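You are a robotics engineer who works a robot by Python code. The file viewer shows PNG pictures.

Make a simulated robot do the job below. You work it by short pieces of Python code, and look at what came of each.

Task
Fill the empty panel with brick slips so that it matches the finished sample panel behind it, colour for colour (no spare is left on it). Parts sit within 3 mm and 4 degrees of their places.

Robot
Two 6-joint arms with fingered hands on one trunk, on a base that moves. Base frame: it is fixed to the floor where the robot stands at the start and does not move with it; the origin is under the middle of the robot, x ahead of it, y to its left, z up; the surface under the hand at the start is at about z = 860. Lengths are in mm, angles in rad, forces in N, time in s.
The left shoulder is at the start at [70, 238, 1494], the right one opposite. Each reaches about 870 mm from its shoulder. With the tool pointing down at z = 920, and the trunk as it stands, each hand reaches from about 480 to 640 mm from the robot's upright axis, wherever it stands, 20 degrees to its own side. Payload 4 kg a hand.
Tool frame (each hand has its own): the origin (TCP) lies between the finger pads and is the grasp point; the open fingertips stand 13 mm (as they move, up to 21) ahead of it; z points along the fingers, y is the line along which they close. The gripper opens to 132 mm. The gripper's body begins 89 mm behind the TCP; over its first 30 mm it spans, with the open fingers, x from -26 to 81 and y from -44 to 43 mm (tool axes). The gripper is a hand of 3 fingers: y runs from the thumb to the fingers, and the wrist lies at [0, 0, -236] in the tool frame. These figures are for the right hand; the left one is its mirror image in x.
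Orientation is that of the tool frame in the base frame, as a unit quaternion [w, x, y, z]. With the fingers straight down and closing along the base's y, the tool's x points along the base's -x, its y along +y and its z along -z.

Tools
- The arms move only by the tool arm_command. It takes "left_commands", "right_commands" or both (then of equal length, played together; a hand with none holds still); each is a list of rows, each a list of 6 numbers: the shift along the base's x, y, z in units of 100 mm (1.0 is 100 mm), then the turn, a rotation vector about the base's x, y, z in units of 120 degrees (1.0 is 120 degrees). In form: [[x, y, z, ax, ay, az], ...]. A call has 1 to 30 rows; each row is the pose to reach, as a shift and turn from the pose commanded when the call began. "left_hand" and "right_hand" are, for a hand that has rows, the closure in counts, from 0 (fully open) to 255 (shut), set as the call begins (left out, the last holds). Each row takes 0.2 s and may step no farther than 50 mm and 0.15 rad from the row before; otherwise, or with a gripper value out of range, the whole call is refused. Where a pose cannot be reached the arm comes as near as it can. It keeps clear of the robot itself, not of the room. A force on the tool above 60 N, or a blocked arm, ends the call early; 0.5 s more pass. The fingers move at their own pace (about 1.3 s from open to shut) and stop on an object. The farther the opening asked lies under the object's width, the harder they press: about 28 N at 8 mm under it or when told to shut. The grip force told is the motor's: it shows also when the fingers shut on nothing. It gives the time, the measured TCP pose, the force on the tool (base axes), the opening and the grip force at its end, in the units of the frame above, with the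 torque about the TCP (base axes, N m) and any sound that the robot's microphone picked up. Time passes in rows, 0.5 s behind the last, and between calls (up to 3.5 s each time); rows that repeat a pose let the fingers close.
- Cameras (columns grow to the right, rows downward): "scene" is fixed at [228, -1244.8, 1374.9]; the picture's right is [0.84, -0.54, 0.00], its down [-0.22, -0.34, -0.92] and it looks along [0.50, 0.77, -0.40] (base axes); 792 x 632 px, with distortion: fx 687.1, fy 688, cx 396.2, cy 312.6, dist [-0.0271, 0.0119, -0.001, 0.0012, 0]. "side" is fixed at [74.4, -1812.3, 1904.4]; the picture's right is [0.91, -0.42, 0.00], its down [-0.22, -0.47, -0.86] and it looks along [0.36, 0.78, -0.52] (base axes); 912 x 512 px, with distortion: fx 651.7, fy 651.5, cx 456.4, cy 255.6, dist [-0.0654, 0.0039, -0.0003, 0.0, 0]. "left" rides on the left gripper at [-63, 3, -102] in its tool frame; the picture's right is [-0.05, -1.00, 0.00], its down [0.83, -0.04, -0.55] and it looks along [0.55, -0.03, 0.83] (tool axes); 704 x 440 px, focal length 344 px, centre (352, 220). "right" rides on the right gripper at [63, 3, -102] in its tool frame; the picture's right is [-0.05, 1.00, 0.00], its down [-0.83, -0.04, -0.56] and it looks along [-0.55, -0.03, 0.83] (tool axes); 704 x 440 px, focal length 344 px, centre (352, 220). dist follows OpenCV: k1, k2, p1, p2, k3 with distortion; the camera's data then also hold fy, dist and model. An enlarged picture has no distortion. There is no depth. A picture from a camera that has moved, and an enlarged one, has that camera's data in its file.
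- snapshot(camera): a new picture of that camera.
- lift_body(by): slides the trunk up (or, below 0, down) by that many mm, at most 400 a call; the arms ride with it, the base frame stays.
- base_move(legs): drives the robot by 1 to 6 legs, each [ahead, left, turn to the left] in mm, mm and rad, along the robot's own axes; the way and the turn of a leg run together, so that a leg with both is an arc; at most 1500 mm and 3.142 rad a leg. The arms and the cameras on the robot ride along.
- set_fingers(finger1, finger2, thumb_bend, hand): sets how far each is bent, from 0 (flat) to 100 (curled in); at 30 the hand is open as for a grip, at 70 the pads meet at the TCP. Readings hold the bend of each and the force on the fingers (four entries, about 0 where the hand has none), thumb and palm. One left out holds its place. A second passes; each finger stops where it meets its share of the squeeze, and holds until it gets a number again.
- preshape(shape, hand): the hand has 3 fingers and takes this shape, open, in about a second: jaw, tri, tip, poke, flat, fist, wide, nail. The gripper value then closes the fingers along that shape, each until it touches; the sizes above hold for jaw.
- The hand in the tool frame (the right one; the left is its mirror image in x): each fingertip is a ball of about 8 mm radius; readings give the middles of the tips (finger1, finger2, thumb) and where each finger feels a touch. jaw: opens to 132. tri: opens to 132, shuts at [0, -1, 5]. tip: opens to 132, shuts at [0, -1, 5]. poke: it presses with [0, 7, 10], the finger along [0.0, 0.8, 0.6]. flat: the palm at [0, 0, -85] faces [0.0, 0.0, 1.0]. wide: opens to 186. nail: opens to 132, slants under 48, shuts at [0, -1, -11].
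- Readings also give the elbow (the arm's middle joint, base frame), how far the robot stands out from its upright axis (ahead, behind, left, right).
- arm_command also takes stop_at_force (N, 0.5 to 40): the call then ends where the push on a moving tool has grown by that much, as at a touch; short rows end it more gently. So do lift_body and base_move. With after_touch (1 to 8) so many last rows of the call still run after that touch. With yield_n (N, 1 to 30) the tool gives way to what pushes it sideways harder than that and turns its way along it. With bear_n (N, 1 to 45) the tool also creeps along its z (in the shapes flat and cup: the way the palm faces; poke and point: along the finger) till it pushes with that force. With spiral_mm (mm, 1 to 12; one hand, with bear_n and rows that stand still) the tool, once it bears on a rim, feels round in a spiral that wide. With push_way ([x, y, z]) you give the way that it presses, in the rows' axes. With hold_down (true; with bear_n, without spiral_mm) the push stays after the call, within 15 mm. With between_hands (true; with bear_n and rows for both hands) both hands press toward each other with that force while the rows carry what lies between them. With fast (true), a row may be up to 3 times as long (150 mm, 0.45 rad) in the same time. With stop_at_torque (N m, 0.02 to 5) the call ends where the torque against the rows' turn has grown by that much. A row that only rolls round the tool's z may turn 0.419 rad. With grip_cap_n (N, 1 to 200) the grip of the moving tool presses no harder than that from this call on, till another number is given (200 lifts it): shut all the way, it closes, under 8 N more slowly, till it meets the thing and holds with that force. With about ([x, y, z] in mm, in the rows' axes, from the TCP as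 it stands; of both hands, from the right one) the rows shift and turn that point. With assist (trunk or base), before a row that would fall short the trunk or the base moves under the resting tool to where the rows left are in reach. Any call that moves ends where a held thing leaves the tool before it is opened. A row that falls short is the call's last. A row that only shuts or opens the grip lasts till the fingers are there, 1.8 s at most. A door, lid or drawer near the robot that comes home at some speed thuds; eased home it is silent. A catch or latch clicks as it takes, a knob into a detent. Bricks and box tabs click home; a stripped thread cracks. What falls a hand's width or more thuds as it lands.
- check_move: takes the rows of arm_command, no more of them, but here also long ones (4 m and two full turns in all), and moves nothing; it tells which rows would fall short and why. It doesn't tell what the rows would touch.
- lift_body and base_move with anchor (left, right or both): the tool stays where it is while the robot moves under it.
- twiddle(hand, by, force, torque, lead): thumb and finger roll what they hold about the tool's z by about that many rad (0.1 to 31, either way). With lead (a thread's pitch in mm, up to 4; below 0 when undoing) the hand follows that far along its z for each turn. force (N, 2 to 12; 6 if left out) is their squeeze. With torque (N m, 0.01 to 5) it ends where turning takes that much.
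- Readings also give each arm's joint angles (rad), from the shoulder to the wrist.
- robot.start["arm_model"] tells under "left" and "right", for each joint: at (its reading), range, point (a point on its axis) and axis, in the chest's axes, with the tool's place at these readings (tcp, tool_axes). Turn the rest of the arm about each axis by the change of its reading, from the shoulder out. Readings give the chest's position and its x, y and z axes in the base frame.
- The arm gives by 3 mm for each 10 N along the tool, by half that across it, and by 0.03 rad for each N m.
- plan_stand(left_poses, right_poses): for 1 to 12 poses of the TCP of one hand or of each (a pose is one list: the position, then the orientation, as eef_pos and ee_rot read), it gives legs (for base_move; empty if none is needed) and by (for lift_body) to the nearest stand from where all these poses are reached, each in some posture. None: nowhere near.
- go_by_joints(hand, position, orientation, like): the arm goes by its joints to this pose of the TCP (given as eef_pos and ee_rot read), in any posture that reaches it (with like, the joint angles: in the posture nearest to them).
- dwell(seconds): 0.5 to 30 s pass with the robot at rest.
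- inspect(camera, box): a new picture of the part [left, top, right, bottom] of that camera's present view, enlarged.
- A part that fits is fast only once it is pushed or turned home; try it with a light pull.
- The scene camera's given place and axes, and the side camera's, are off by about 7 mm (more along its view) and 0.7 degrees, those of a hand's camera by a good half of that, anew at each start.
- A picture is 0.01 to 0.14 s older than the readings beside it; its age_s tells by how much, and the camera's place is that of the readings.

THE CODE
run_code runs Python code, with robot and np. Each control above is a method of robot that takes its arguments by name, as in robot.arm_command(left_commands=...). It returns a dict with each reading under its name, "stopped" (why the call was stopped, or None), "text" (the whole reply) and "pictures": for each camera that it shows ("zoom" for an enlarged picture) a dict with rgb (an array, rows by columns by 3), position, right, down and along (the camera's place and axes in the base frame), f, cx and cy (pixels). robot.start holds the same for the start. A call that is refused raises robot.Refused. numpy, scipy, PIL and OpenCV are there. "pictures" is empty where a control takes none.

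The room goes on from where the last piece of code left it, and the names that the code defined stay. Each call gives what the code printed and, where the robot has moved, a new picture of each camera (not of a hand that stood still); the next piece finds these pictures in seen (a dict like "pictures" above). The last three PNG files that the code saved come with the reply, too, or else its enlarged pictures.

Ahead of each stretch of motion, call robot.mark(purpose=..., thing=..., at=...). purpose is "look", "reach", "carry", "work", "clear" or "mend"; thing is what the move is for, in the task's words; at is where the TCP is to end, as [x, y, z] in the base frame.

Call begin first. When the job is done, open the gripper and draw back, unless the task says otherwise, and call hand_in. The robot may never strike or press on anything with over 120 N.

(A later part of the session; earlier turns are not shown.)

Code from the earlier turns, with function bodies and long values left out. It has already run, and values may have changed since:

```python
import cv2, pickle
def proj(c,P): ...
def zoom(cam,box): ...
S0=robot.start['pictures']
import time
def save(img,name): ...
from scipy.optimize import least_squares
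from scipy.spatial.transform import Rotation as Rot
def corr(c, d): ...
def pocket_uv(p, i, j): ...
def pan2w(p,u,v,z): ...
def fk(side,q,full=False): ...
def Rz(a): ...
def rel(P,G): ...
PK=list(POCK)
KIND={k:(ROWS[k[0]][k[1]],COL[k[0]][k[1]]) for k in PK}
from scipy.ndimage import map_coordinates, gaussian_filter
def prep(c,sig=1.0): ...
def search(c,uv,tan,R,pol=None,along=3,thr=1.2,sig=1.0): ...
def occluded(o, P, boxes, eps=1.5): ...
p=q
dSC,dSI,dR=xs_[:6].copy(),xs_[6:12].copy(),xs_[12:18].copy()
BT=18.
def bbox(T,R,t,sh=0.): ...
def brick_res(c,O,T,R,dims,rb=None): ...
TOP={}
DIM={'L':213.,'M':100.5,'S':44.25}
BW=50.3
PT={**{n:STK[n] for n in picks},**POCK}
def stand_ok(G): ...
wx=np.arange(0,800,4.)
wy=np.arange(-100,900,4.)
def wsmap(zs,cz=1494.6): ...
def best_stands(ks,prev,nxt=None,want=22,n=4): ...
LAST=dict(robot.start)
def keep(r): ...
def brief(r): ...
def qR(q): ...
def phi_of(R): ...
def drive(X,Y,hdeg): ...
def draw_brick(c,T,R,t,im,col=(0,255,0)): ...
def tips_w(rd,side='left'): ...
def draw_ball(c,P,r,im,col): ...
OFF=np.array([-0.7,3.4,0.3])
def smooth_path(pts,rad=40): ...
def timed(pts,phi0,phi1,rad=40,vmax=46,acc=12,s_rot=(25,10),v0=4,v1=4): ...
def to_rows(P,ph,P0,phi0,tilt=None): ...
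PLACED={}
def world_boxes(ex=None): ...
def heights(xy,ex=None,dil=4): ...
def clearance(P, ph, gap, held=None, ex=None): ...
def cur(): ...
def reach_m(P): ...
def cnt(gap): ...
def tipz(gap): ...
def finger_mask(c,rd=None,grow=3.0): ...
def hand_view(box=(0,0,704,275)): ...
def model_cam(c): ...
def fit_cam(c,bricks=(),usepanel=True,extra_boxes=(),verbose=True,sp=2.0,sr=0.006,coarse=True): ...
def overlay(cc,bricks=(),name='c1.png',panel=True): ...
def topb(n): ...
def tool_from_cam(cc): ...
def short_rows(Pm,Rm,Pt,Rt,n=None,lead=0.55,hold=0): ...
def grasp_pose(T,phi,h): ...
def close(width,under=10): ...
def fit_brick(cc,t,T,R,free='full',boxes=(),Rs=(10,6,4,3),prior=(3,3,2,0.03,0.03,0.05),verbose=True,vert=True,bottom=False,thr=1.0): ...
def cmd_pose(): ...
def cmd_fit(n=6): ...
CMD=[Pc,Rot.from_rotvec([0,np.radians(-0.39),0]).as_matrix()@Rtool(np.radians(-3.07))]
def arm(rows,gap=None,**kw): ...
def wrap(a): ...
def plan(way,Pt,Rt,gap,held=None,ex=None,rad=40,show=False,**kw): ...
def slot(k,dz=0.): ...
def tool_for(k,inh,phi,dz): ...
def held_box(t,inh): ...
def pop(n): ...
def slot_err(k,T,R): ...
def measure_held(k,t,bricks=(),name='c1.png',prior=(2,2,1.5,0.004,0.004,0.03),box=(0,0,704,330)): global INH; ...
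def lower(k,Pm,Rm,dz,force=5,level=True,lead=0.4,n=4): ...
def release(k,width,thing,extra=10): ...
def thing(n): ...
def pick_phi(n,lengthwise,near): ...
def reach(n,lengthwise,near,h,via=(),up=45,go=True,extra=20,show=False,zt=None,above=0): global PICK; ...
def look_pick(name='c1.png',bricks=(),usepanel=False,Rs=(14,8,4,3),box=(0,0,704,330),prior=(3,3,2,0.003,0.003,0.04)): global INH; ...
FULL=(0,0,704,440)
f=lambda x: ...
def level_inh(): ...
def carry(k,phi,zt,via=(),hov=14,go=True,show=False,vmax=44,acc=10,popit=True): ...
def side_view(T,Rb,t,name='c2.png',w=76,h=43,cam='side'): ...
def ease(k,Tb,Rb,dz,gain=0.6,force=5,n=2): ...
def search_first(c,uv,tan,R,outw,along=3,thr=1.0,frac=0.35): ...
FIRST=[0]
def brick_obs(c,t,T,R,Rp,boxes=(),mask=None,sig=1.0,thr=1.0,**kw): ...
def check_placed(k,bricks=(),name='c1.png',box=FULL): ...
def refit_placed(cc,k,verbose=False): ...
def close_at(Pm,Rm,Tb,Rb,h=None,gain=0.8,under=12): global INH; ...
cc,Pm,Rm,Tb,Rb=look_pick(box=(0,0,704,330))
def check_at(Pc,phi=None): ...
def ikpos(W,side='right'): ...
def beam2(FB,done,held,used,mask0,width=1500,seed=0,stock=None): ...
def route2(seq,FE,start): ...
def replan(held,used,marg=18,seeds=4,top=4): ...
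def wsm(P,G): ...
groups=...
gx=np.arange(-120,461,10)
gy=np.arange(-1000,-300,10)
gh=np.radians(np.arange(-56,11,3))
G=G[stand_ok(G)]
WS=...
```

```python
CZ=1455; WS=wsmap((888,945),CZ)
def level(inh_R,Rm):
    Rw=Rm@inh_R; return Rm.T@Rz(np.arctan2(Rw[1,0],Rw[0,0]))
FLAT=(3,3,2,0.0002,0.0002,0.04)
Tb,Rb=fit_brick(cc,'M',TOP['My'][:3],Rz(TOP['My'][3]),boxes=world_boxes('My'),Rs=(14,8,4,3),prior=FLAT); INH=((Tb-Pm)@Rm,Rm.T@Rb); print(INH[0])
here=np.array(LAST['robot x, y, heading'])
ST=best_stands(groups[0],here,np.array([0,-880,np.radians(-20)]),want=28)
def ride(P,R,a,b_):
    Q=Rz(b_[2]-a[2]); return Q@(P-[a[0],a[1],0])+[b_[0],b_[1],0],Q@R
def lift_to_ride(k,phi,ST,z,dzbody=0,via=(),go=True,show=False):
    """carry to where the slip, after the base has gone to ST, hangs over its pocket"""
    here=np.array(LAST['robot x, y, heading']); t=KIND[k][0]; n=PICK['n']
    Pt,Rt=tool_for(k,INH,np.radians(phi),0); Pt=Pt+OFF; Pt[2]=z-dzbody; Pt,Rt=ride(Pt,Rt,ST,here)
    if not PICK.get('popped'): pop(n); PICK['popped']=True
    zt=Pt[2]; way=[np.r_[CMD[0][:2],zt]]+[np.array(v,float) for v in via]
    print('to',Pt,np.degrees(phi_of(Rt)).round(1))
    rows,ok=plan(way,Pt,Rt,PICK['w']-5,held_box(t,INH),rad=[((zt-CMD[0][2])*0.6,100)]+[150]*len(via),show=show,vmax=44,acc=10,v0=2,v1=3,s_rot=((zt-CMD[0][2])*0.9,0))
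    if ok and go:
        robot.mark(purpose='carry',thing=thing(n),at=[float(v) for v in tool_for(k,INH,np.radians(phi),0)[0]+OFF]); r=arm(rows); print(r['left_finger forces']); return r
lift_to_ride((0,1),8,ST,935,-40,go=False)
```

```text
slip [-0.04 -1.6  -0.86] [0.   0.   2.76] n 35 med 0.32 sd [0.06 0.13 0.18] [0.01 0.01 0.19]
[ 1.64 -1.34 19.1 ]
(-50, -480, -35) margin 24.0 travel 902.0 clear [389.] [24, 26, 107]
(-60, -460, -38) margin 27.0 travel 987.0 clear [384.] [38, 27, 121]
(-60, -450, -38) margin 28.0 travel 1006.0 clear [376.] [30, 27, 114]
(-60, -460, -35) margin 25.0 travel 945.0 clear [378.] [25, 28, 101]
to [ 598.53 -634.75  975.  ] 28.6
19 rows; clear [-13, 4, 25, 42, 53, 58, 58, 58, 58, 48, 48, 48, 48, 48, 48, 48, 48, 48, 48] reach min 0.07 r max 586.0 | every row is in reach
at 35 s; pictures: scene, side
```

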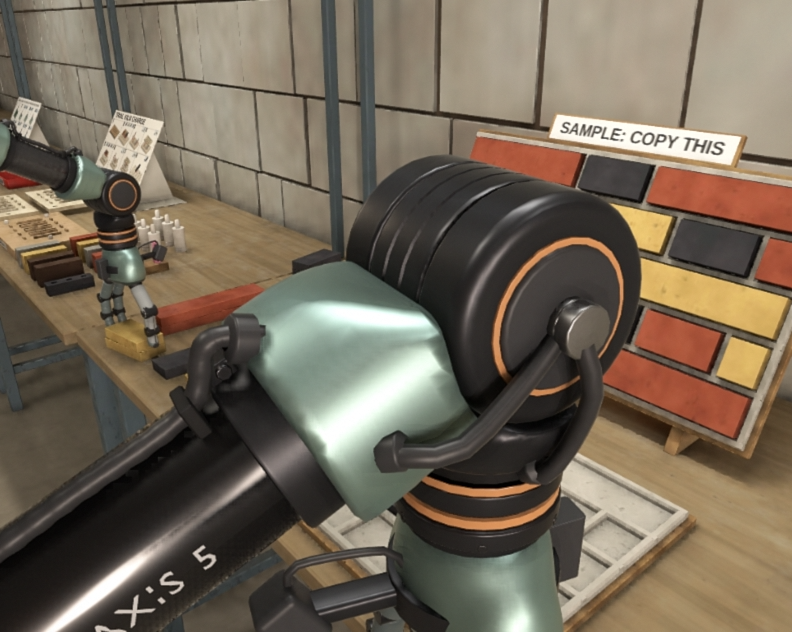

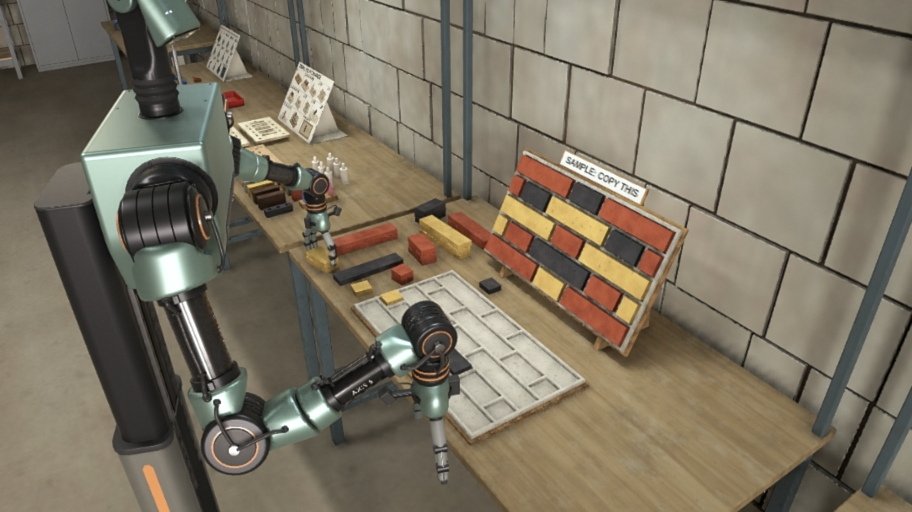

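```python
Tb,Rb=fit_brick(cc,'M',TOP['My'][:3]+[0,0,18],Rz(TOP['My'][3]),boxes=world_boxes('My'),Rs=(14,8,4,3),prior=FLAT); INH=((Tb-Pm)@Rm,Rm.T@Rb); print(INH[0])
assert abs(INH[0][2])<3
ST=np.array([-55,-470,np.radians(-35.5)]); print([int(wsm(PT[k]+OFF,ST)[0]) for k in groups[0]])
def after_ride(a,cz0):
    b_=np.array(LAST['robot x, y, heading']); P,R=ride(CMD[0],CMD[1],a,b_); CMD[1]=R; CMD[0]=cmd_fit(4)[0]
    print('cmd',CMD[0],'(rode)',P,'reading-cmd',np.array(LAST['left_eef_pos'])-CMD[0],np.degrees(Rot.from_matrix(qR(LAST['left_ee_rot'])@CMD[1].T).as_rotvec()))
def go_stand(ST,k_lin=1.0,k_rot=1.0):
    a=np.array(LAST['robot x, y, heading']); T=a+(ST-a)*[k_lin,k_lin,k_rot]
    r=drive(T[0],T[1],np.degrees(T[2])); b_=np.array(r['robot x, y, heading']); print('asked',(T-a)*[1,1,57.3],'got',(b_-a)*[1,1,57.3]); brief(r); after_ride(a,0); return r
r=lift_to_ride((0,1),8,ST,935,-40)
if r and r['stopped'] is None:
    r=keep(robot.lift_body(by=-40)); brief(r); print(r['chest position']); CMD[0]=cmd_fit(4)[0]; print(CMD[0])
    r=go_stand(ST,0.985,1.02)
    print({str(k):int(wsm(PT[k]+OFF,np.array(LAST['robot x, y, heading']))[0]) for k in PT})
```

```text
slip [ 0.83 -1.49  2.34] [ 0. -0.  0.] n 70 med 0.08 sd [0.06 0.09 0.11] [0.01 0.01 0.05]
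[ 0.85 -1.48 -2.11]
[29, 26, 109]
to [ 605.69 -637.04  975.  ] 31.9
19 rows; clear [9, 25, 47, 63, 74, 79, 79, 79, 79, 69, 69, 69, 69, 69, 69, 69, 69, 69, 69] reach min 0.08 r max 586.0 | every row is in reach
t 39.8 stop None pos [606.1, -636.1, 975.1] phi 31.69 tilt [-0.28  0.16] F [-0.3, 0.1, -2.0] T [-0.04, 0.01, 0.01] gap 91.6 grip 11.1
   reading-cmd [0.41 0.94 0.1 ] [ 0.2   0.08 -0.17]
[5.8, 5.7, 0.1, 0.0, 11.6, 0.1]
t 40.9 stop None pos [604.6, -636.2, 936.3] phi 31.69 tilt [-0.25  0.05] F [0.6, 0.4, -2.0] T [0.0, 0.01, -0.03] gap 92.0 grip 13.3
[21.9, -700.2, 1454.7]
[ 604.91 -636.03  935.3 ]
stand -53.6 -475.3 -36.15 stop None
asked [-72.3  224.88 -24.64] got [-72.   223.   -24.81]
t 43.3 stop None pos [504.7, -667.5, 935.5] phi 6.65 tilt [-0.34 -0.02] F [-0.5, -0.1, -1.7] T [-0.02, 0.03, -0.01] gap 91.4 grip 10.5
cmd [ 503.91 -669.09  935.97] (rode) [ 504.91 -664.88  935.3 ] reading-cmd [ 0.79  1.59 -0.47] [-0.07  0.14 -0.39]
{'Sy': 65, 'Sr': 73, 'My': -117, 'Mr': -43, 'Mk': -200, 'Lk': 33, 'Lr1': 24, 'Ly': -144, 'Lr2': -248, '(0, 0)': 116, '(0, 1)': 32, '(0, 2)': -94, '(1, 0)': 141, '(1, 1)': 106, '(1, 2)': 5, '(1, 3)': -126, '(1, 4)': -198, '(2, 0)': 51, '(2, 1)': -43, '(2, 2)': -163, '(3, 0)': 22, '(3, 1)': -7, '(3, 2)': -91, '(3, 3)': -200, '(3, 4)': -200, '(4, 0)': -64, '(4, 1)': -142, '(4, 2)': -200}
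at 43 s; pictures: scene, right, left, side
```

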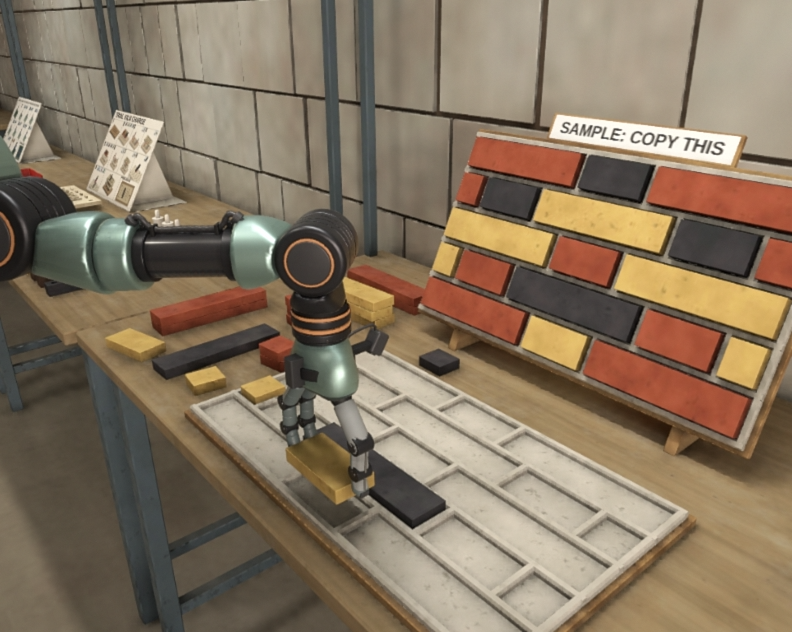

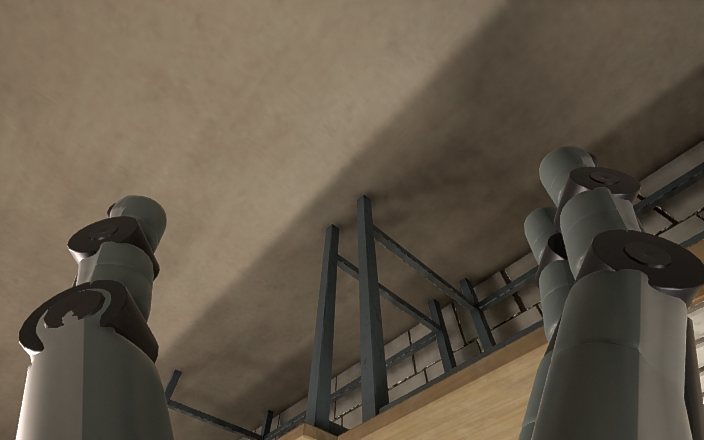

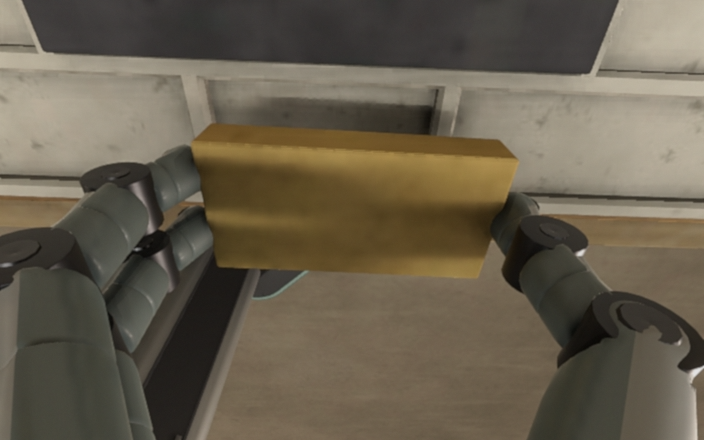

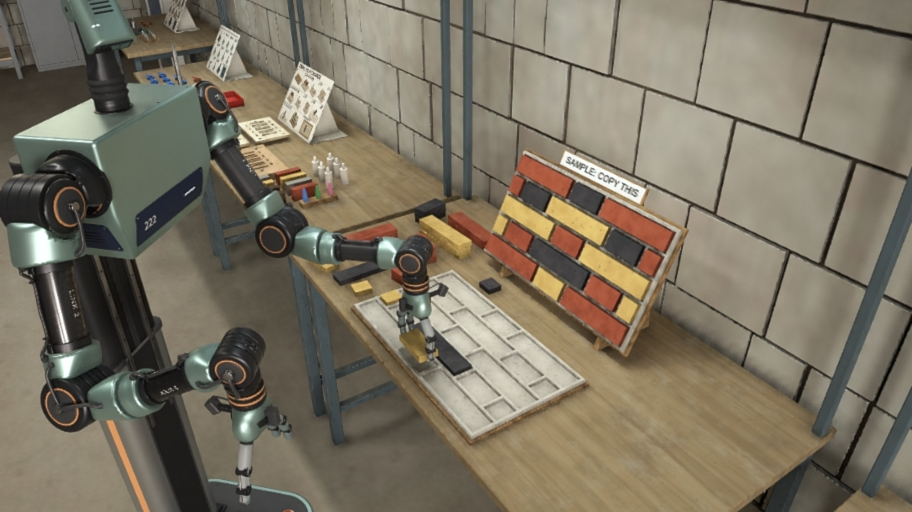

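```python
def fixed_views(T,t,cams=('scene','side')):
    out=[]
    for cam in cams:
        c0=S0[cam]; H,W=c0['rgb'].shape[:2]; D=np.linalg.norm(T-c0['position']); rpx=(DIM[t]/2+38)*c0['f']/D
        w=max(W/12,rpx); h=max(w*H/W,0.72*rpx); w=h*W/H; uv=np.clip(proj(corr(c0,dSI if cam=='side' else dSC),T)[0],[w,h],[W-w,H-h])
        a=corr(zoom(cam,[uv[0]-w,uv[1]-h,uv[0]+w,uv[1]+h]),dSI if cam=='side' else dSC); prep(a); a['mask']=robot_mask(a); out.append(a)
    return out
def robot_mask(c):
    H,W=c['rgb'].shape[:2]; m=np.zeros((H,W),np.uint8); caps=[]; C=np.array(LAST['chest position']); A=np.array(LAST['chest axes']).T
    for s in ('left','right'):
        R=qR(LAST[s+'_ee_rot']); P=np.array(LAST[s+'_eef_pos'])-OFF; sx=-1 if s=='left' else 1
        for t in np.array(LAST[s+'_fingertips']):
            g=np.sign(t[1]); ch=[t,np.array([t[0],t[1]+g*4+g*(74-abs(t[1]))*0.22,t[2]-21]),np.array([t[0],g*(58+(abs(t[1])-41)*0.15),-45]),np.array([t[0],g*35,-90])]
            caps+=[(P+R@a,P+R@b_,r) for (a,b_),r in zip(zip(ch[:-1],ch[1:]),(11,15,17))]
        caps+=[(P+R@[0,0,-115],P+R@[0,0,-236],48),(P+R@[0,0,-125],P+R@[sx*72,3,-112],24)]
        pts=fk(s,LAST[s+'_joint angles'],True)[2]@A.T+C; caps+=[(pts[1],pts[3],60),(pts[3],pts[5],56)]
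    caps+=[(C+A@[40,-120,-50],C+A@[40,120,-50],150),(C+A@[-110,0,0],C+A@[-110,0,-1200],85)]
    for a,b_,r in caps:
        for q in np.linspace(a,b_,14):
            D=(q-c['position'])@np.array(c['along'])
            if D>r+20:
                uv=proj(c,q)[0]
                if np.abs(uv).max()<2e4: cv2.circle(m,(int(uv[0]),int(uv[1])),int(r*c['f']/D*1.05),1,-1)
    return m>0
def fit_multi(cams,t,T,R,prior,boxes=(),Rs=(8,5,3,3),wts=None,verbose=True,vert=True):
    x=np.zeros(6); pr=np.array(prior,float); wts=wts or [1]*len(cams)
    pose=lambda x:(T+x[:3],Rot.from_rotvec(x[3:]).as_matrix()@R)
    for Rp in Rs:
        Os=[brick_obs(c,t,*pose(x),Rp,boxes,c.get('mask'),step=3,vert=vert) for c in cams]
        f=lambda x: np.concatenate([brick_res(c,O,*pose(x),(DIM[t],BW,BT))*np.where(O[:,13]>0,1,0.5)/0.7*w for c,O,w in zip(cams,Os,wts)]+[x/pr])
        s=least_squares(f,x,loss='cauchy' if Rp<7 else 'soft_l1',x_scale='jac'); x=s.x
    sd=np.sqrt(np.diag(np.linalg.inv(s.jac.T@s.jac)))
    if verbose: print('multi',x[:3],np.degrees(x[3:]),'n',[len(O) for O in Os],'med',[np.median(np.abs(brick_res(c,O,*pose(x),(DIM[t],BW,BT)))).round(2) if len(O) else None for c,O in zip(cams,Os)],'sd',sd[:3],np.degrees(sd[3:]))
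    return pose(x)
def sheet(cams,bricks,name='c1.png',h=440):
    ims=[]
    for c in cams:
        im=c['rgb'].copy()
        for t,T,R in bricks: draw_brick(c,T,R,t,im,(0,255,255))
        ims.append(cv2.resize(im,(int(im.shape[1]*h/im.shape[0]),h),interpolation=cv2.INTER_AREA))
    save(np.hstack(ims),name)
def measure_held(k,t=None,bricks=None,name='c1.png',prior=None,box=FULL,fixed=True):
    global INH
    t=KIND[k][0]; prior=prior or ((2,2,1.5,0.02,0.02,0.03) if t=='L' else (2,2,1.5,0.01,0.01,0.03))
    V=hand_view(box); V['mask']=finger_mask(V,grow=1.0)
    Pm,Rm=tool_from_cam(model_cam(V)); hb=bbox(Pm+Rm@INH[0],Rm@INH[1],t,-1.5)
    if bricks is None: bricks=[(KIND[q][0],*PLACED[q]) for q in PLACED]
    cc=fit_cam(V,bricks,extra_boxes=[hb]); Pm,Rm=tool_from_cam(cc)
    Tb,Rb=fit_brick(cc,t,Pm+Rm@INH[0],Rm@INH[1],prior=prior,verbose=False); print('hand cam only',*slot_err(k,Tb,Rb)); cams=[cc]
    if fixed:
        F=fixed_views(Tb,t); B=world_boxes()
        if sum(len(brick_obs(c,t,Tb,Rb,4,B,c['mask'],step=3)) for c in F)>15:
            T2,R2=fit_multi(F,t,Tb,Rb,prior,B,verbose=False); print('fixed only   ',*slot_err(k,T2,R2))
            Tb,Rb=fit_multi([cc]+F,t,Tb,Rb,prior,B,wts=[0.5,1,1],Rs=(5,3,3))
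        cams+=F
    INH=((Tb-Pm)@Rm,Rm.T@Rb); e,w=slot_err(k,Tb,Rb); print('in hand',INH[0],'| OFF THE POCKET (u,v,z)',e,'deg',w)
    print('   camera-cmd',Pm+OFF-CMD[0],np.degrees(Rot.from_matrix(Rm@CMD[1].T).as_rotvec()))
    sheet(cams,[(t,Tb,Rb)],name); return cc,Pm,Rm,Tb,Rb
cc,Pm,Rm,Tb,Rb=measure_held((0,1))
```

```text
cam [ 0.3   0.31 -0.33] [ 0.25  0.03 -0.23] n 58 [0, 38] med 0.35 sd [0.28 0.2  0.16]
hand cam only [15.3  -4.47 46.59] [-0.83  0.42 -1.39]
fixed only    [14.3  -4.67 46.47] [ 1.29 -1.14 -1.53]
multi [-0.13  0.08 -0.11] [ 0.02 -0.04 -0.05] n [80, 45, 46] med [np.float64(0.42), np.float64(0.58), np.float64(0.43)] sd [0.04 0.08 0.06] [0.09 0.18 0.07]
in hand [ 1.54 -3.11 -0.68] | OFF THE POCKET (u,v,z) [15.2  -4.59 46.48] deg [-0.78  0.44 -1.44]
   camera-cmd [0.08 0.66 0.13] [ 0.36  0.25 -0.62]
at 43 s; pictures: none, as the robot has not moved
```

```python
def sheet(cams,bricks,name='c1.png'):
    ims=[]
    for c in cams:
        im=c['rgb'].copy()
        for t,T,R in bricks: draw_brick(c,T,R,t,im,(0,255,255))
        ims.append(im)
    top=cv2.resize(ims[0],(880,int(ims[0].shape[0]*880/ims[0].shape[1])),interpolation=cv2.INTER_AREA)
    if len(ims)>1:
        H=top.shape[0]; hs=[H*0.58,H*0.42] if len(ims)==3 else [H*0.6]
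        r_=[cv2.resize(i,(400,int(i.shape[0]*400/i.shape[1])),interpolation=cv2.INTER_AREA) for i in ims[1:]]; col=np.vstack(r_); Hh=max(H,col.shape[0])
        top=np.hstack([np.pad(top,((0,Hh-H),(0,0),(0,0))),np.pad(col,((0,Hh-col.shape[0]),(0,0),(0,0)))])
    save(top,name)
def descend(k,Pm,Rm,dz,lead=0.6,n=None):
    Pt,Rt=tool_for(k,INH,phi_of(Rm),dz); rows=short_rows(Pm,Rm,Pt,Rt,n=n,lead=lead); print('descend',Pt-Pm)
    txt=robot.check_move(left_commands=rows)['text'].split('\n')[0]; assert txt.startswith('every'),txt
    return arm(rows)
r=descend((0,1),Pm,Rm,13)
cc,Pm,Rm,Tb,Rb=measure_held((0,1))
```

```text
descend [  2.43  15.71 -33.48]
t 45.0 stop None pos [505.2, -653.2, 903.2] phi 8.03 tilt [ 0.36 -0.2 ] F [-0.2, -1.4, -2.1] T [-0.01, 0.0, -0.04] gap 92.6 grip 14.1
   reading-cmd [-1.14  0.19  0.71] [ 0.08  0.27 -0.46]
cam [-0.33  0.62 -1.41] [ 0.02  0.02 -0.13] n 18 [0, 42] med 0.1 sd [0.5  1.29 0.84]
hand cam only [ 0.4   0.06 11.83] [ 0.14 -0.23 -0.21]
fixed only    [-0.76  0.94 10.82] [ 0.61 -0.01  0.01]
multi [ 0.15 -0.12  0.11] [ 0.17 -0.02  0.06] n [73, 52, 50] med [np.float64(0.48), np.float64(0.54), np.float64(0.53)] sd [0.04 0.07 0.06] [0.1  0.17 0.07]
in hand [ 1.3  -3.4  -0.72] | OFF THE POCKET (u,v,z) [ 0.54  0.19 11.94] deg [ 0.18 -0.07 -0.16]
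   camera-cmd [ 0.05  0.41 -0.99] [ 0.1   0.33 -0.49]
at 45 s; pictures: scene, left, side, c1.png
```

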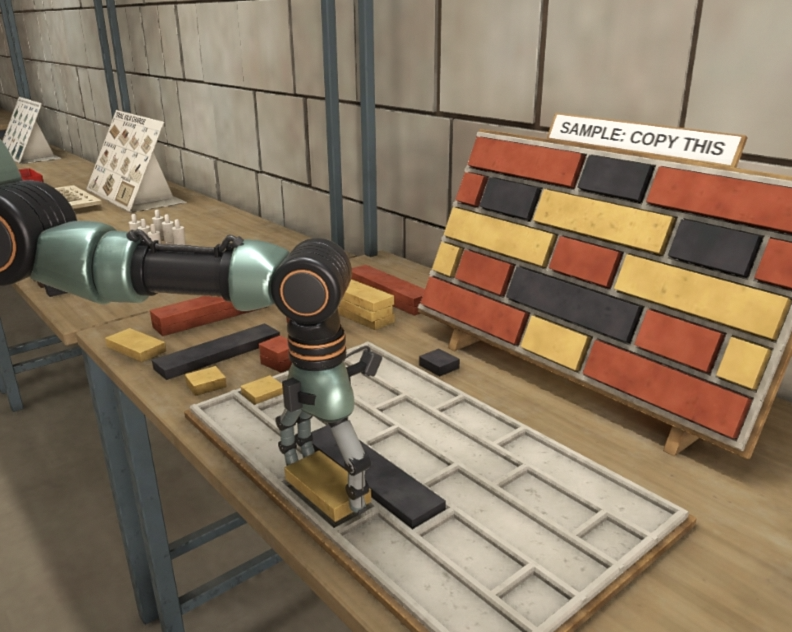

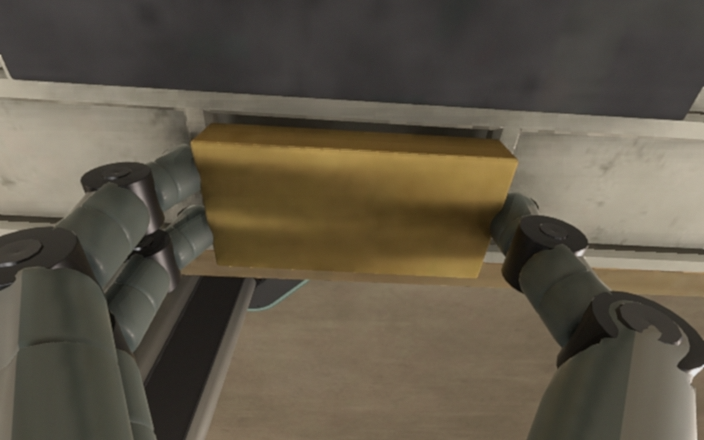

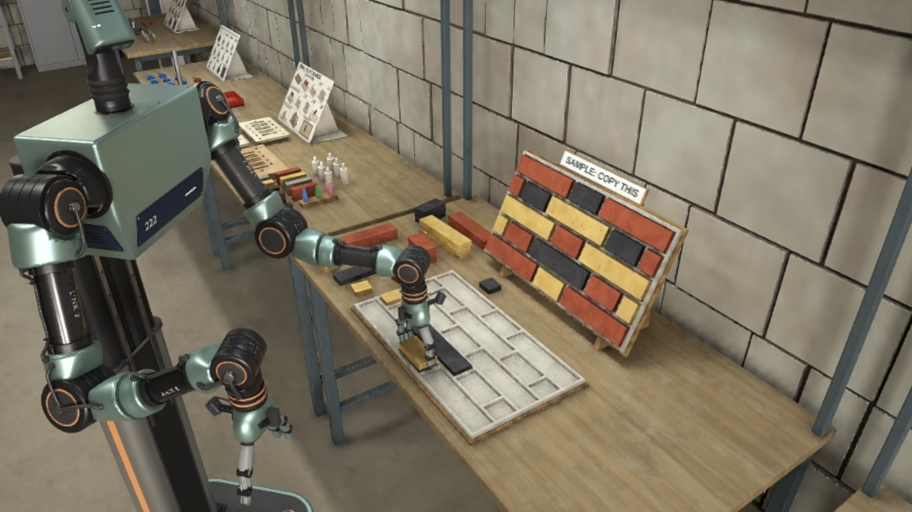

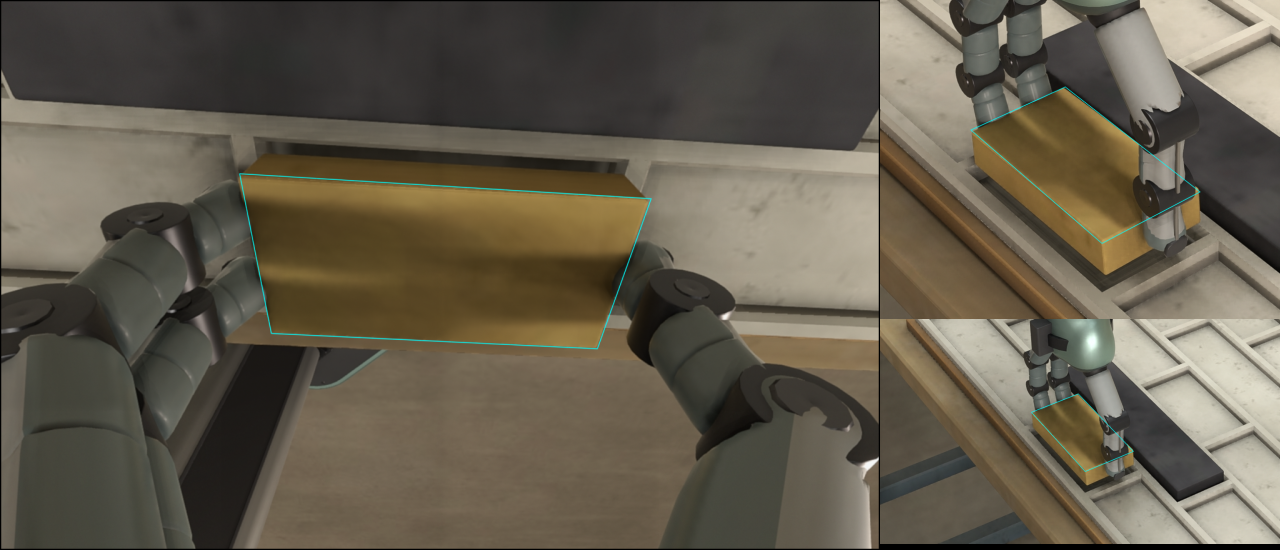

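```python
def lower(k,Pm,Rm,Tb,Rb,dz=None,force=5,gain=0.7,n=4,dead=0.6):
    """last stretch: part of the measured offset is taken out on the way down"""
    if dz is None: dz=max(0.3,(5.3-INH[0][2])+8-10-0.8)
    T0,R0=slot(k); D=(T0-Tb); D[:2]*=gain if np.linalg.norm(D[:2])>dead else 0; D[2]+=dz
    e,w=slot_err(k,Tb,Rb); wv=-R0@np.radians(w)*np.array([0.7,0.7,0.7])*(np.abs(R0@w)>0.35)
    Rt=Rot.from_rotvec(wv).as_matrix()@Rm
    rows=short_rows(Pm,Rm,Pm+D,Rt,n=n,lead=0.35); print('lower',D,np.degrees(wv),'to dz',round(dz,1))
    r=arm(rows,stop_at_force=force); print(r['left_finger forces']); return r
r=lower((0,1),Pm,Rm,Tb,Rb)
cc,Pm,Rm,Tb,Rb=measure_held((0,1))
```

```text
lower [-0.    0.   -8.72] [0. 0. 0.] to dz 3.2
t 46.2 stop None pos [507.0, -653.2, 894.7] phi 8.02 tilt [ 0.35 -0.09] F [0.5, 0.1, 0.0] T [0.09, -0.03, -0.04] gap 92.0 grip 11.4
   reading-cmd [0.66 0.19 0.93] [ 0.19  0.28 -0.46]
[6.2, 5.7, 0.1, 0.0, 10.6, 0.0]
cam [4.93 0.8  2.  ] [-0.02  0.18  0.08] n 15 [0, 4] med 0.19 sd [0.59 0.99 1.06]
hand cam only [0.5  4.29 8.24] [-0.51 -0.79  0.45]
in hand [ 1.44 -2.66 -0.59] | OFF THE POCKET (u,v,z) [0.5  4.29 8.24] deg [-0.51 -0.79  0.45]
   camera-cmd [4.35 0.29 4.16] [ 0.11  0.53 -0.47]
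at 46 s; pictures: scene, left, side, c1.png
```

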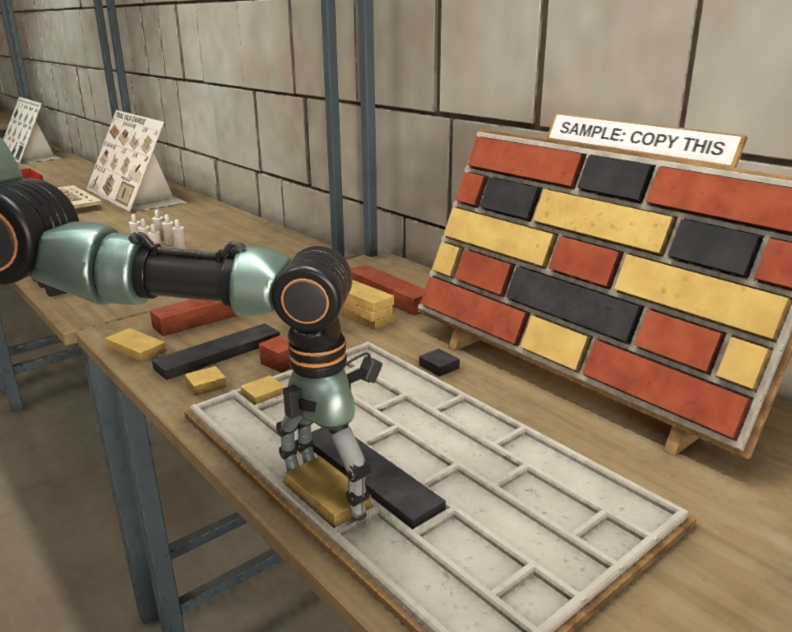

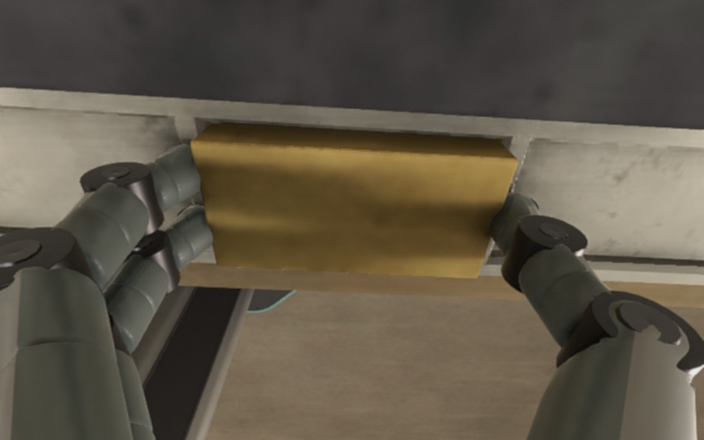

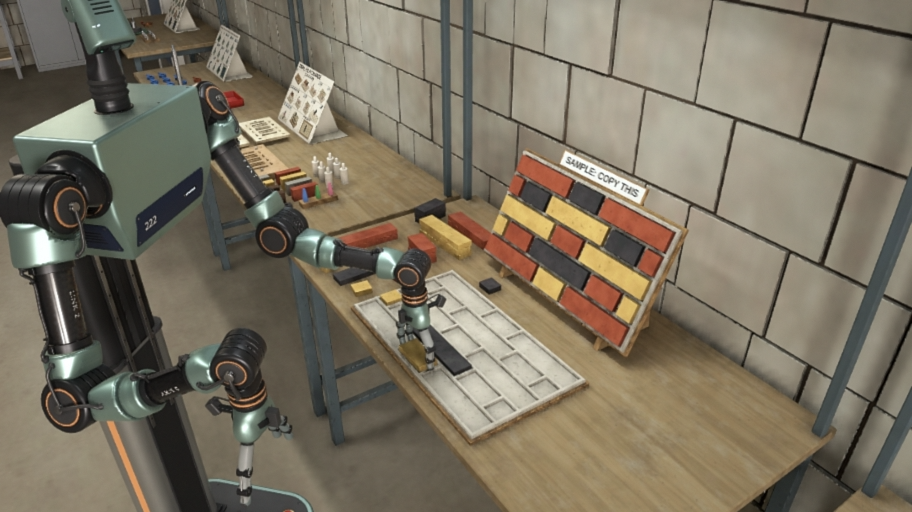

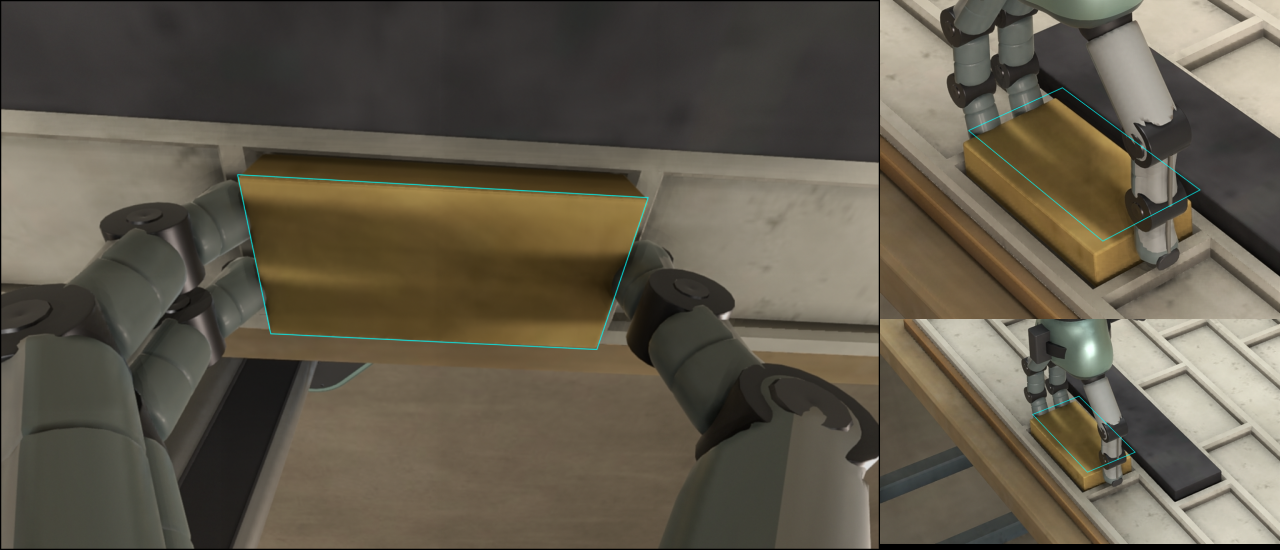

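```python
def make_samples(step=4,marg=6):
    o=[]
    for k in PK:
        u,v,l,w=pocket_uv(p,*k)
        for nu,nv in ((1,0),(-1,0),(0,1),(0,-1)):
            ln=w if nu else l; st=step*0.6 if nu else step
            for t in np.linspace(-(ln/2-marg),ln/2-marg,max(2,int((ln-2*marg)/st))): o.append((u+nu*l/2+abs(nv)*t,v+nv*w/2+abs(nu)*t,nu,nv,0))
    HU=p['pL']+p['pM']/2+p['g']/2; HV=2.5*p['pV']+p['g']/2
    for s in (1,-1):
        for t in np.arange(-HU+8,HU-8,step): o.append((t,s*HV,0,-s,1))
        for i in range(5):
            for t in np.arange(-22,23,step*0.6): o.append((s*HU,(i-2)*p['pV']+t,-s,0,1))
    return np.array(o)
PS=make_samples(); Uv=np.array([np.sin(p['yaw']),-np.cos(p['yaw']),0]); Vv=np.array([np.cos(p['yaw']),np.sin(p['yaw']),0])
PN=np.outer(PS[:,2],Uv)+np.outer(PS[:,3],Vv); PB=pan2w(p,PS[:,0],PS[:,1],np.full(len(PS),p['zf']))
PKP=[PB+[0,0,p['hw']],PB,PB+p['cw']*PN+[0,0,p['hr']]]
def pobs(c,R,boxes=(),mask=None,kinds=(0,1,2,3)):
    o=np.array(c['position']); H,W=c['rgb'].shape[:2]; out=[]; Vw=PKP[0]-o; dn=(Vw*PN).sum(1); facing=dn>0; cham=(-dn)<(-Vw[:,2])*p['cw']/(p['hr']-p['hw'])
    front=(Vw@np.array(c['along']))>30; T=np.cross([0,0,1.],PN)
    for kd in kinds:
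        P=PKP[kd] if kd<3 else np.where(cham[:,None],PKP[0],PKP[2])
        uv=proj(c,P); t=proj(c,P+T)-uv; t/=np.linalg.norm(t,axis=1,keepdims=True); n=np.c_[-t[:,1],t[:,0]]
        rib=np.sign(((proj(c,P+PN)-uv)*n).sum(1)); band=np.abs(((proj(c,PKP[1])-proj(c,PKP[0]))*n).sum(1)); cb=np.abs(((proj(c,PKP[2])-proj(c,PKP[0]))*n).sum(1))
        if kd==0: vis=facing&(band>3); pol=rib
        elif kd==1: vis=facing&(band>3)&(PS[:,4]==0); pol=-rib
        elif kd==2: vis=facing&(cb>R+2); pol=rib
        else: vis=~facing&(~cham|(cb<2)|(cb>R+2)); pol=rib
        vis=vis&front&(uv[:,0]>0)&(uv[:,0]<W-1)&(uv[:,1]>0)&(uv[:,1]<H-1)
        if mask is not None: vis&=~mask[np.clip(uv[:,1],0,H-1).astype(int),np.clip(uv[:,0],0,W-1).astype(int)]
        if len(boxes) and vis.any():
            ii=np.flatnonzero(vis); vis[ii[occluded(o,P[ii],boxes,eps=0.3)]]=False
        if not vis.any(): continue
        off,n,st,ok=search(c,uv[vis],t[vis],R,pol[vis],thr=[1.2,1.2,0.6,0.6][kd])
        out.append(np.c_[P[vis],np.full(vis.sum(),[1,.5,.7,.6][kd]),np.full(vis.sum(),kd),uv[vis]+off[:,None]*n,n,st][ok])
    return np.vstack(out) if out else np.zeros((0,10))
def pres(c,O): return ((proj(c,O[:,:3])-O[:,5:7])*O[:,7:9]).sum(1)
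def grow_boxes(B,g): return [(c,R,h+[g,g,0]) for c,R,h in B]
def fit_cam(c,bricks=(),usepanel=True,extra_boxes=(),verbose=True,sp=1.5,sr=0.004,**kw):
    c0=model_cam(c); B=world_boxes()+list(extra_boxes); B2=grow_boxes(B,1.2); best=None
    starts=[np.zeros(3)]+([a*Uv+b_*Vv for a,b_ in ((2,0),(-2,0),(0,2),(0,-2),(2,2),(-2,2),(2,-2),(-2,-2))] if usepanel else [])
    def run(x,Rs):
        for R in Rs:
            cc=corr(c0,x); O=pobs(cc,R,B2,c['mask']) if usepanel else np.zeros((0,10))
            Ob=[(t,T,Rb,brick_obs(cc,t,T,Rb,R+3,[b_ for b_ in B if np.linalg.norm(b_[0][:2]-T[:2])>8],c['mask'],vert=False)) for t,T,Rb in bricks]; Ob=[o_ for o_ in Ob if len(o_[3])]
            def f(x):
                cc=corr(c0,x); r=[pres(cc,O)*O[:,3]/0.7] if len(O) else []
                r+=[brick_res(cc,o_,T,Rb,(DIM[t],BW,BT))*np.where(o_[:,13]>0,1,0.5)/3.0 for t,T,Rb,o_ in Ob]
                return np.concatenate(r+[x[:3]/sp,x[3:]/sr])
            s=least_squares(f,x,loss='soft_l1',x_scale='jac'); x=s.x
        e=pres(corr(c0,x),O) if len(O) else np.zeros(0)
        return (np.minimum(O[:,9],6)*O[:,3]*(np.abs(e)<1.0)).sum()-3*((x[:3]/sp)**2).sum(),x,s,O,Ob
    best=max((run(np.r_[s0,0,0,0],(6,4,3)) for s0 in starts),key=lambda a:a[0]); sc,x,s,O,Ob=run(best[1],(3,))
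    cov=np.linalg.inv(s.jac.T@s.jac); cc=corr(c0,x); cc['O']=O; cc['cov']=cov
    if verbose: print('cam',x[:3],np.degrees(x[3:]),'n',[int((O[:,4]==k).sum()) for k in range(4)],[len(o_[3]) for o_ in Ob],'med',[np.median(pres(cc,O[O[:,4]==k])**2).round(2)**.5 if (O[:,4]==k).any() else None for k in range(4)],'sd',np.sqrt(np.diag(cov))[:3])
    return cc
np.set_printoptions(precision=2, suppress=True, linewidth=170, legacy='1.25')
t0=time.time(); cc,Pm,Rm,Tb,Rb=measure_held((0,1)); print(time.time()-t0); overlay(cc,[('M',Tb,Rb)],'c2.png')
```

```text
cam [ 0.52  0.04 -1.92] [ 0.03 -0.22  0.12] n [8, 7, 7, 9] [38] med [0.17320508075688773, 0.1, 0.1, 2.147091055358389] sd [0.5  1.49 0.86]
hand cam only [0.69 0.53 3.84] [-0.12 -0.86  0.53]
fixed only    [-0.85  0.76  3.11] [ 1.88 -1.38 -0.2 ]
multi [-0.26 -0.4   0.09] [ 0.56 -1.05 -0.43] n [74, 49, 46] med [0.53, 0.24, 0.33] sd [0.05 0.06 0.06] [0.08 0.22 0.07]
in hand [ 1.76 -3.   -0.66] | OFF THE POCKET (u,v,z) [1.05 0.22 3.93] deg [ 1.   -0.45  0.1 ]
   camera-cmd [ 0.65 -0.42 -0.21] [ 0.17  0.13 -0.43]
19.008668184280396
at 46 s; pictures: c1.png, c2.png
```

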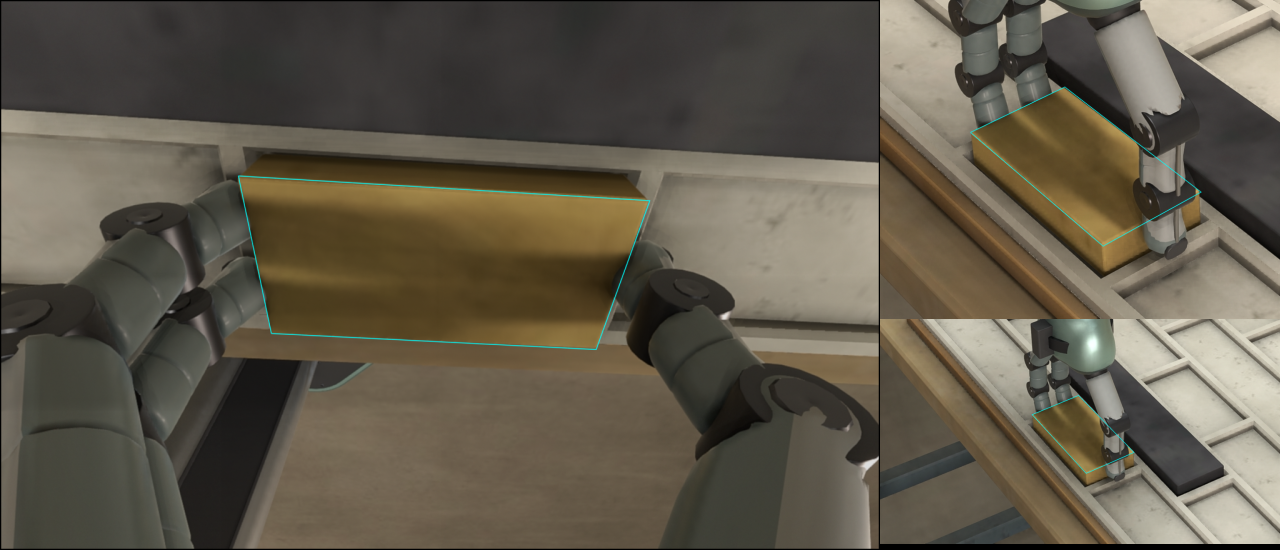

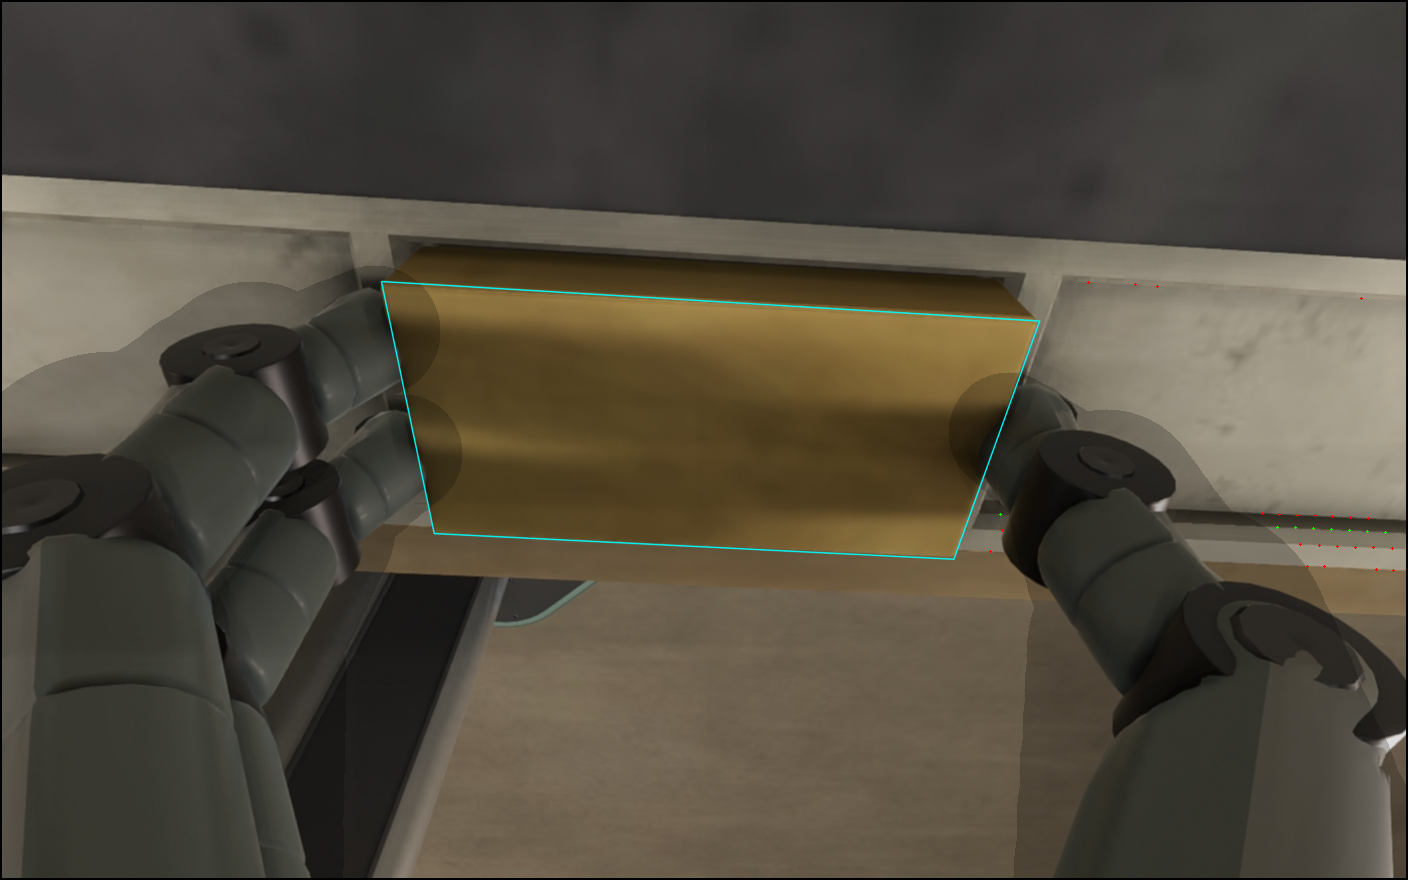

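```python
def check_placed(k,name='c1.png',hand=True):
    t=KIND[k][0]; T,R=slot(k); B=[b_ for b_ in world_boxes() if np.linalg.norm(b_[0][:2]-T[:2])>8]; cams=[]; w=[]
    if hand:
        V=hand_view(FULL); V['mask']=finger_mask(V,grow=1.0)
        cc=fit_cam(V,[(KIND[q][0],*PLACED[q]) for q in PLACED if q!=k],extra_boxes=[bbox(T,R,t,-0.5)]); cams=[cc]; w=[0.5 if np.sqrt(np.diag(cc['cov']))[:3].max()<0.5 else 0.15]
    F=fixed_views(T,t); cams+=F; w+=[1,1]
    FIRST[0]=0.22 if KIND[k][1]=='k' else 0.5
    try:
        Tf,Rf=fit_multi(cams,t,T,R,(2,2,2,0.02,0.02,0.03),B,wts=w,Rs=(12,8,5,3),vert=False,verbose=False)
        Tb,Rb=fit_multi(cams,t,T,R,(2,2,0.01,5e-5,5e-5,0.03),B,wts=w,Rs=(12,8,5,3),vert=False)
    finally: FIRST[0]=0
    print('PLACED',k,'flat fit',slot_err(k,Tb,Rb)[0][:2],slot_err(k,Tb,Rb)[1][2].round(2),'| free fit',*slot_err(k,Tf,Rf)); PLACED[k]=(Tb,Rb)
    sheet(cams,[(t,Tb,Rb)],name); return cams
r=release((0,1),100.5,thing('My')); cams=check_placed((0,1))
```

```text
t 47.6 stop None pos [507.3, -653.2, 894.3] phi 8.03 tilt [ 0.36 -0.2 ] F [0.9, 0.3, -0.1] T [0.03, 0.03, -0.02] gap 109.9 grip 0.0
   reading-cmd [0.96 0.19 0.53] [ 0.08  0.27 -0.46]
[[-10.8, 62.3, 5.3], [12.4, 62.6, 4.9], [-0.2, -65.3, 3.6]] [0.0, 0.0, 0.1, 0.0, 0.1, 0.0]
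cam [ 0.14  1.06 -3.16] [-0.07 -0.11  0.03] n [8, 10, 5, 19] [39] med [0.22360679774997896, 0.17320508075688773, 0.17320508075688773, 0.282842712474619] sd [0.33 0.42 0.62]
multi [ 1.06 -0.26  0.  ] [-0.   -0.   -1.31] n [82, 45, 49] med [1.5, 0.99, 0.67] sd [0.08 0.08 0.01] [0.   0.   0.13]
PLACED (0, 1) flat fit [0.4  1.01] -1.31 | free fit [0.55 0.57 0.55] [ 3.64 -0.73 -0.31]
at 48 s; pictures: scene, left, side, c1.png
```

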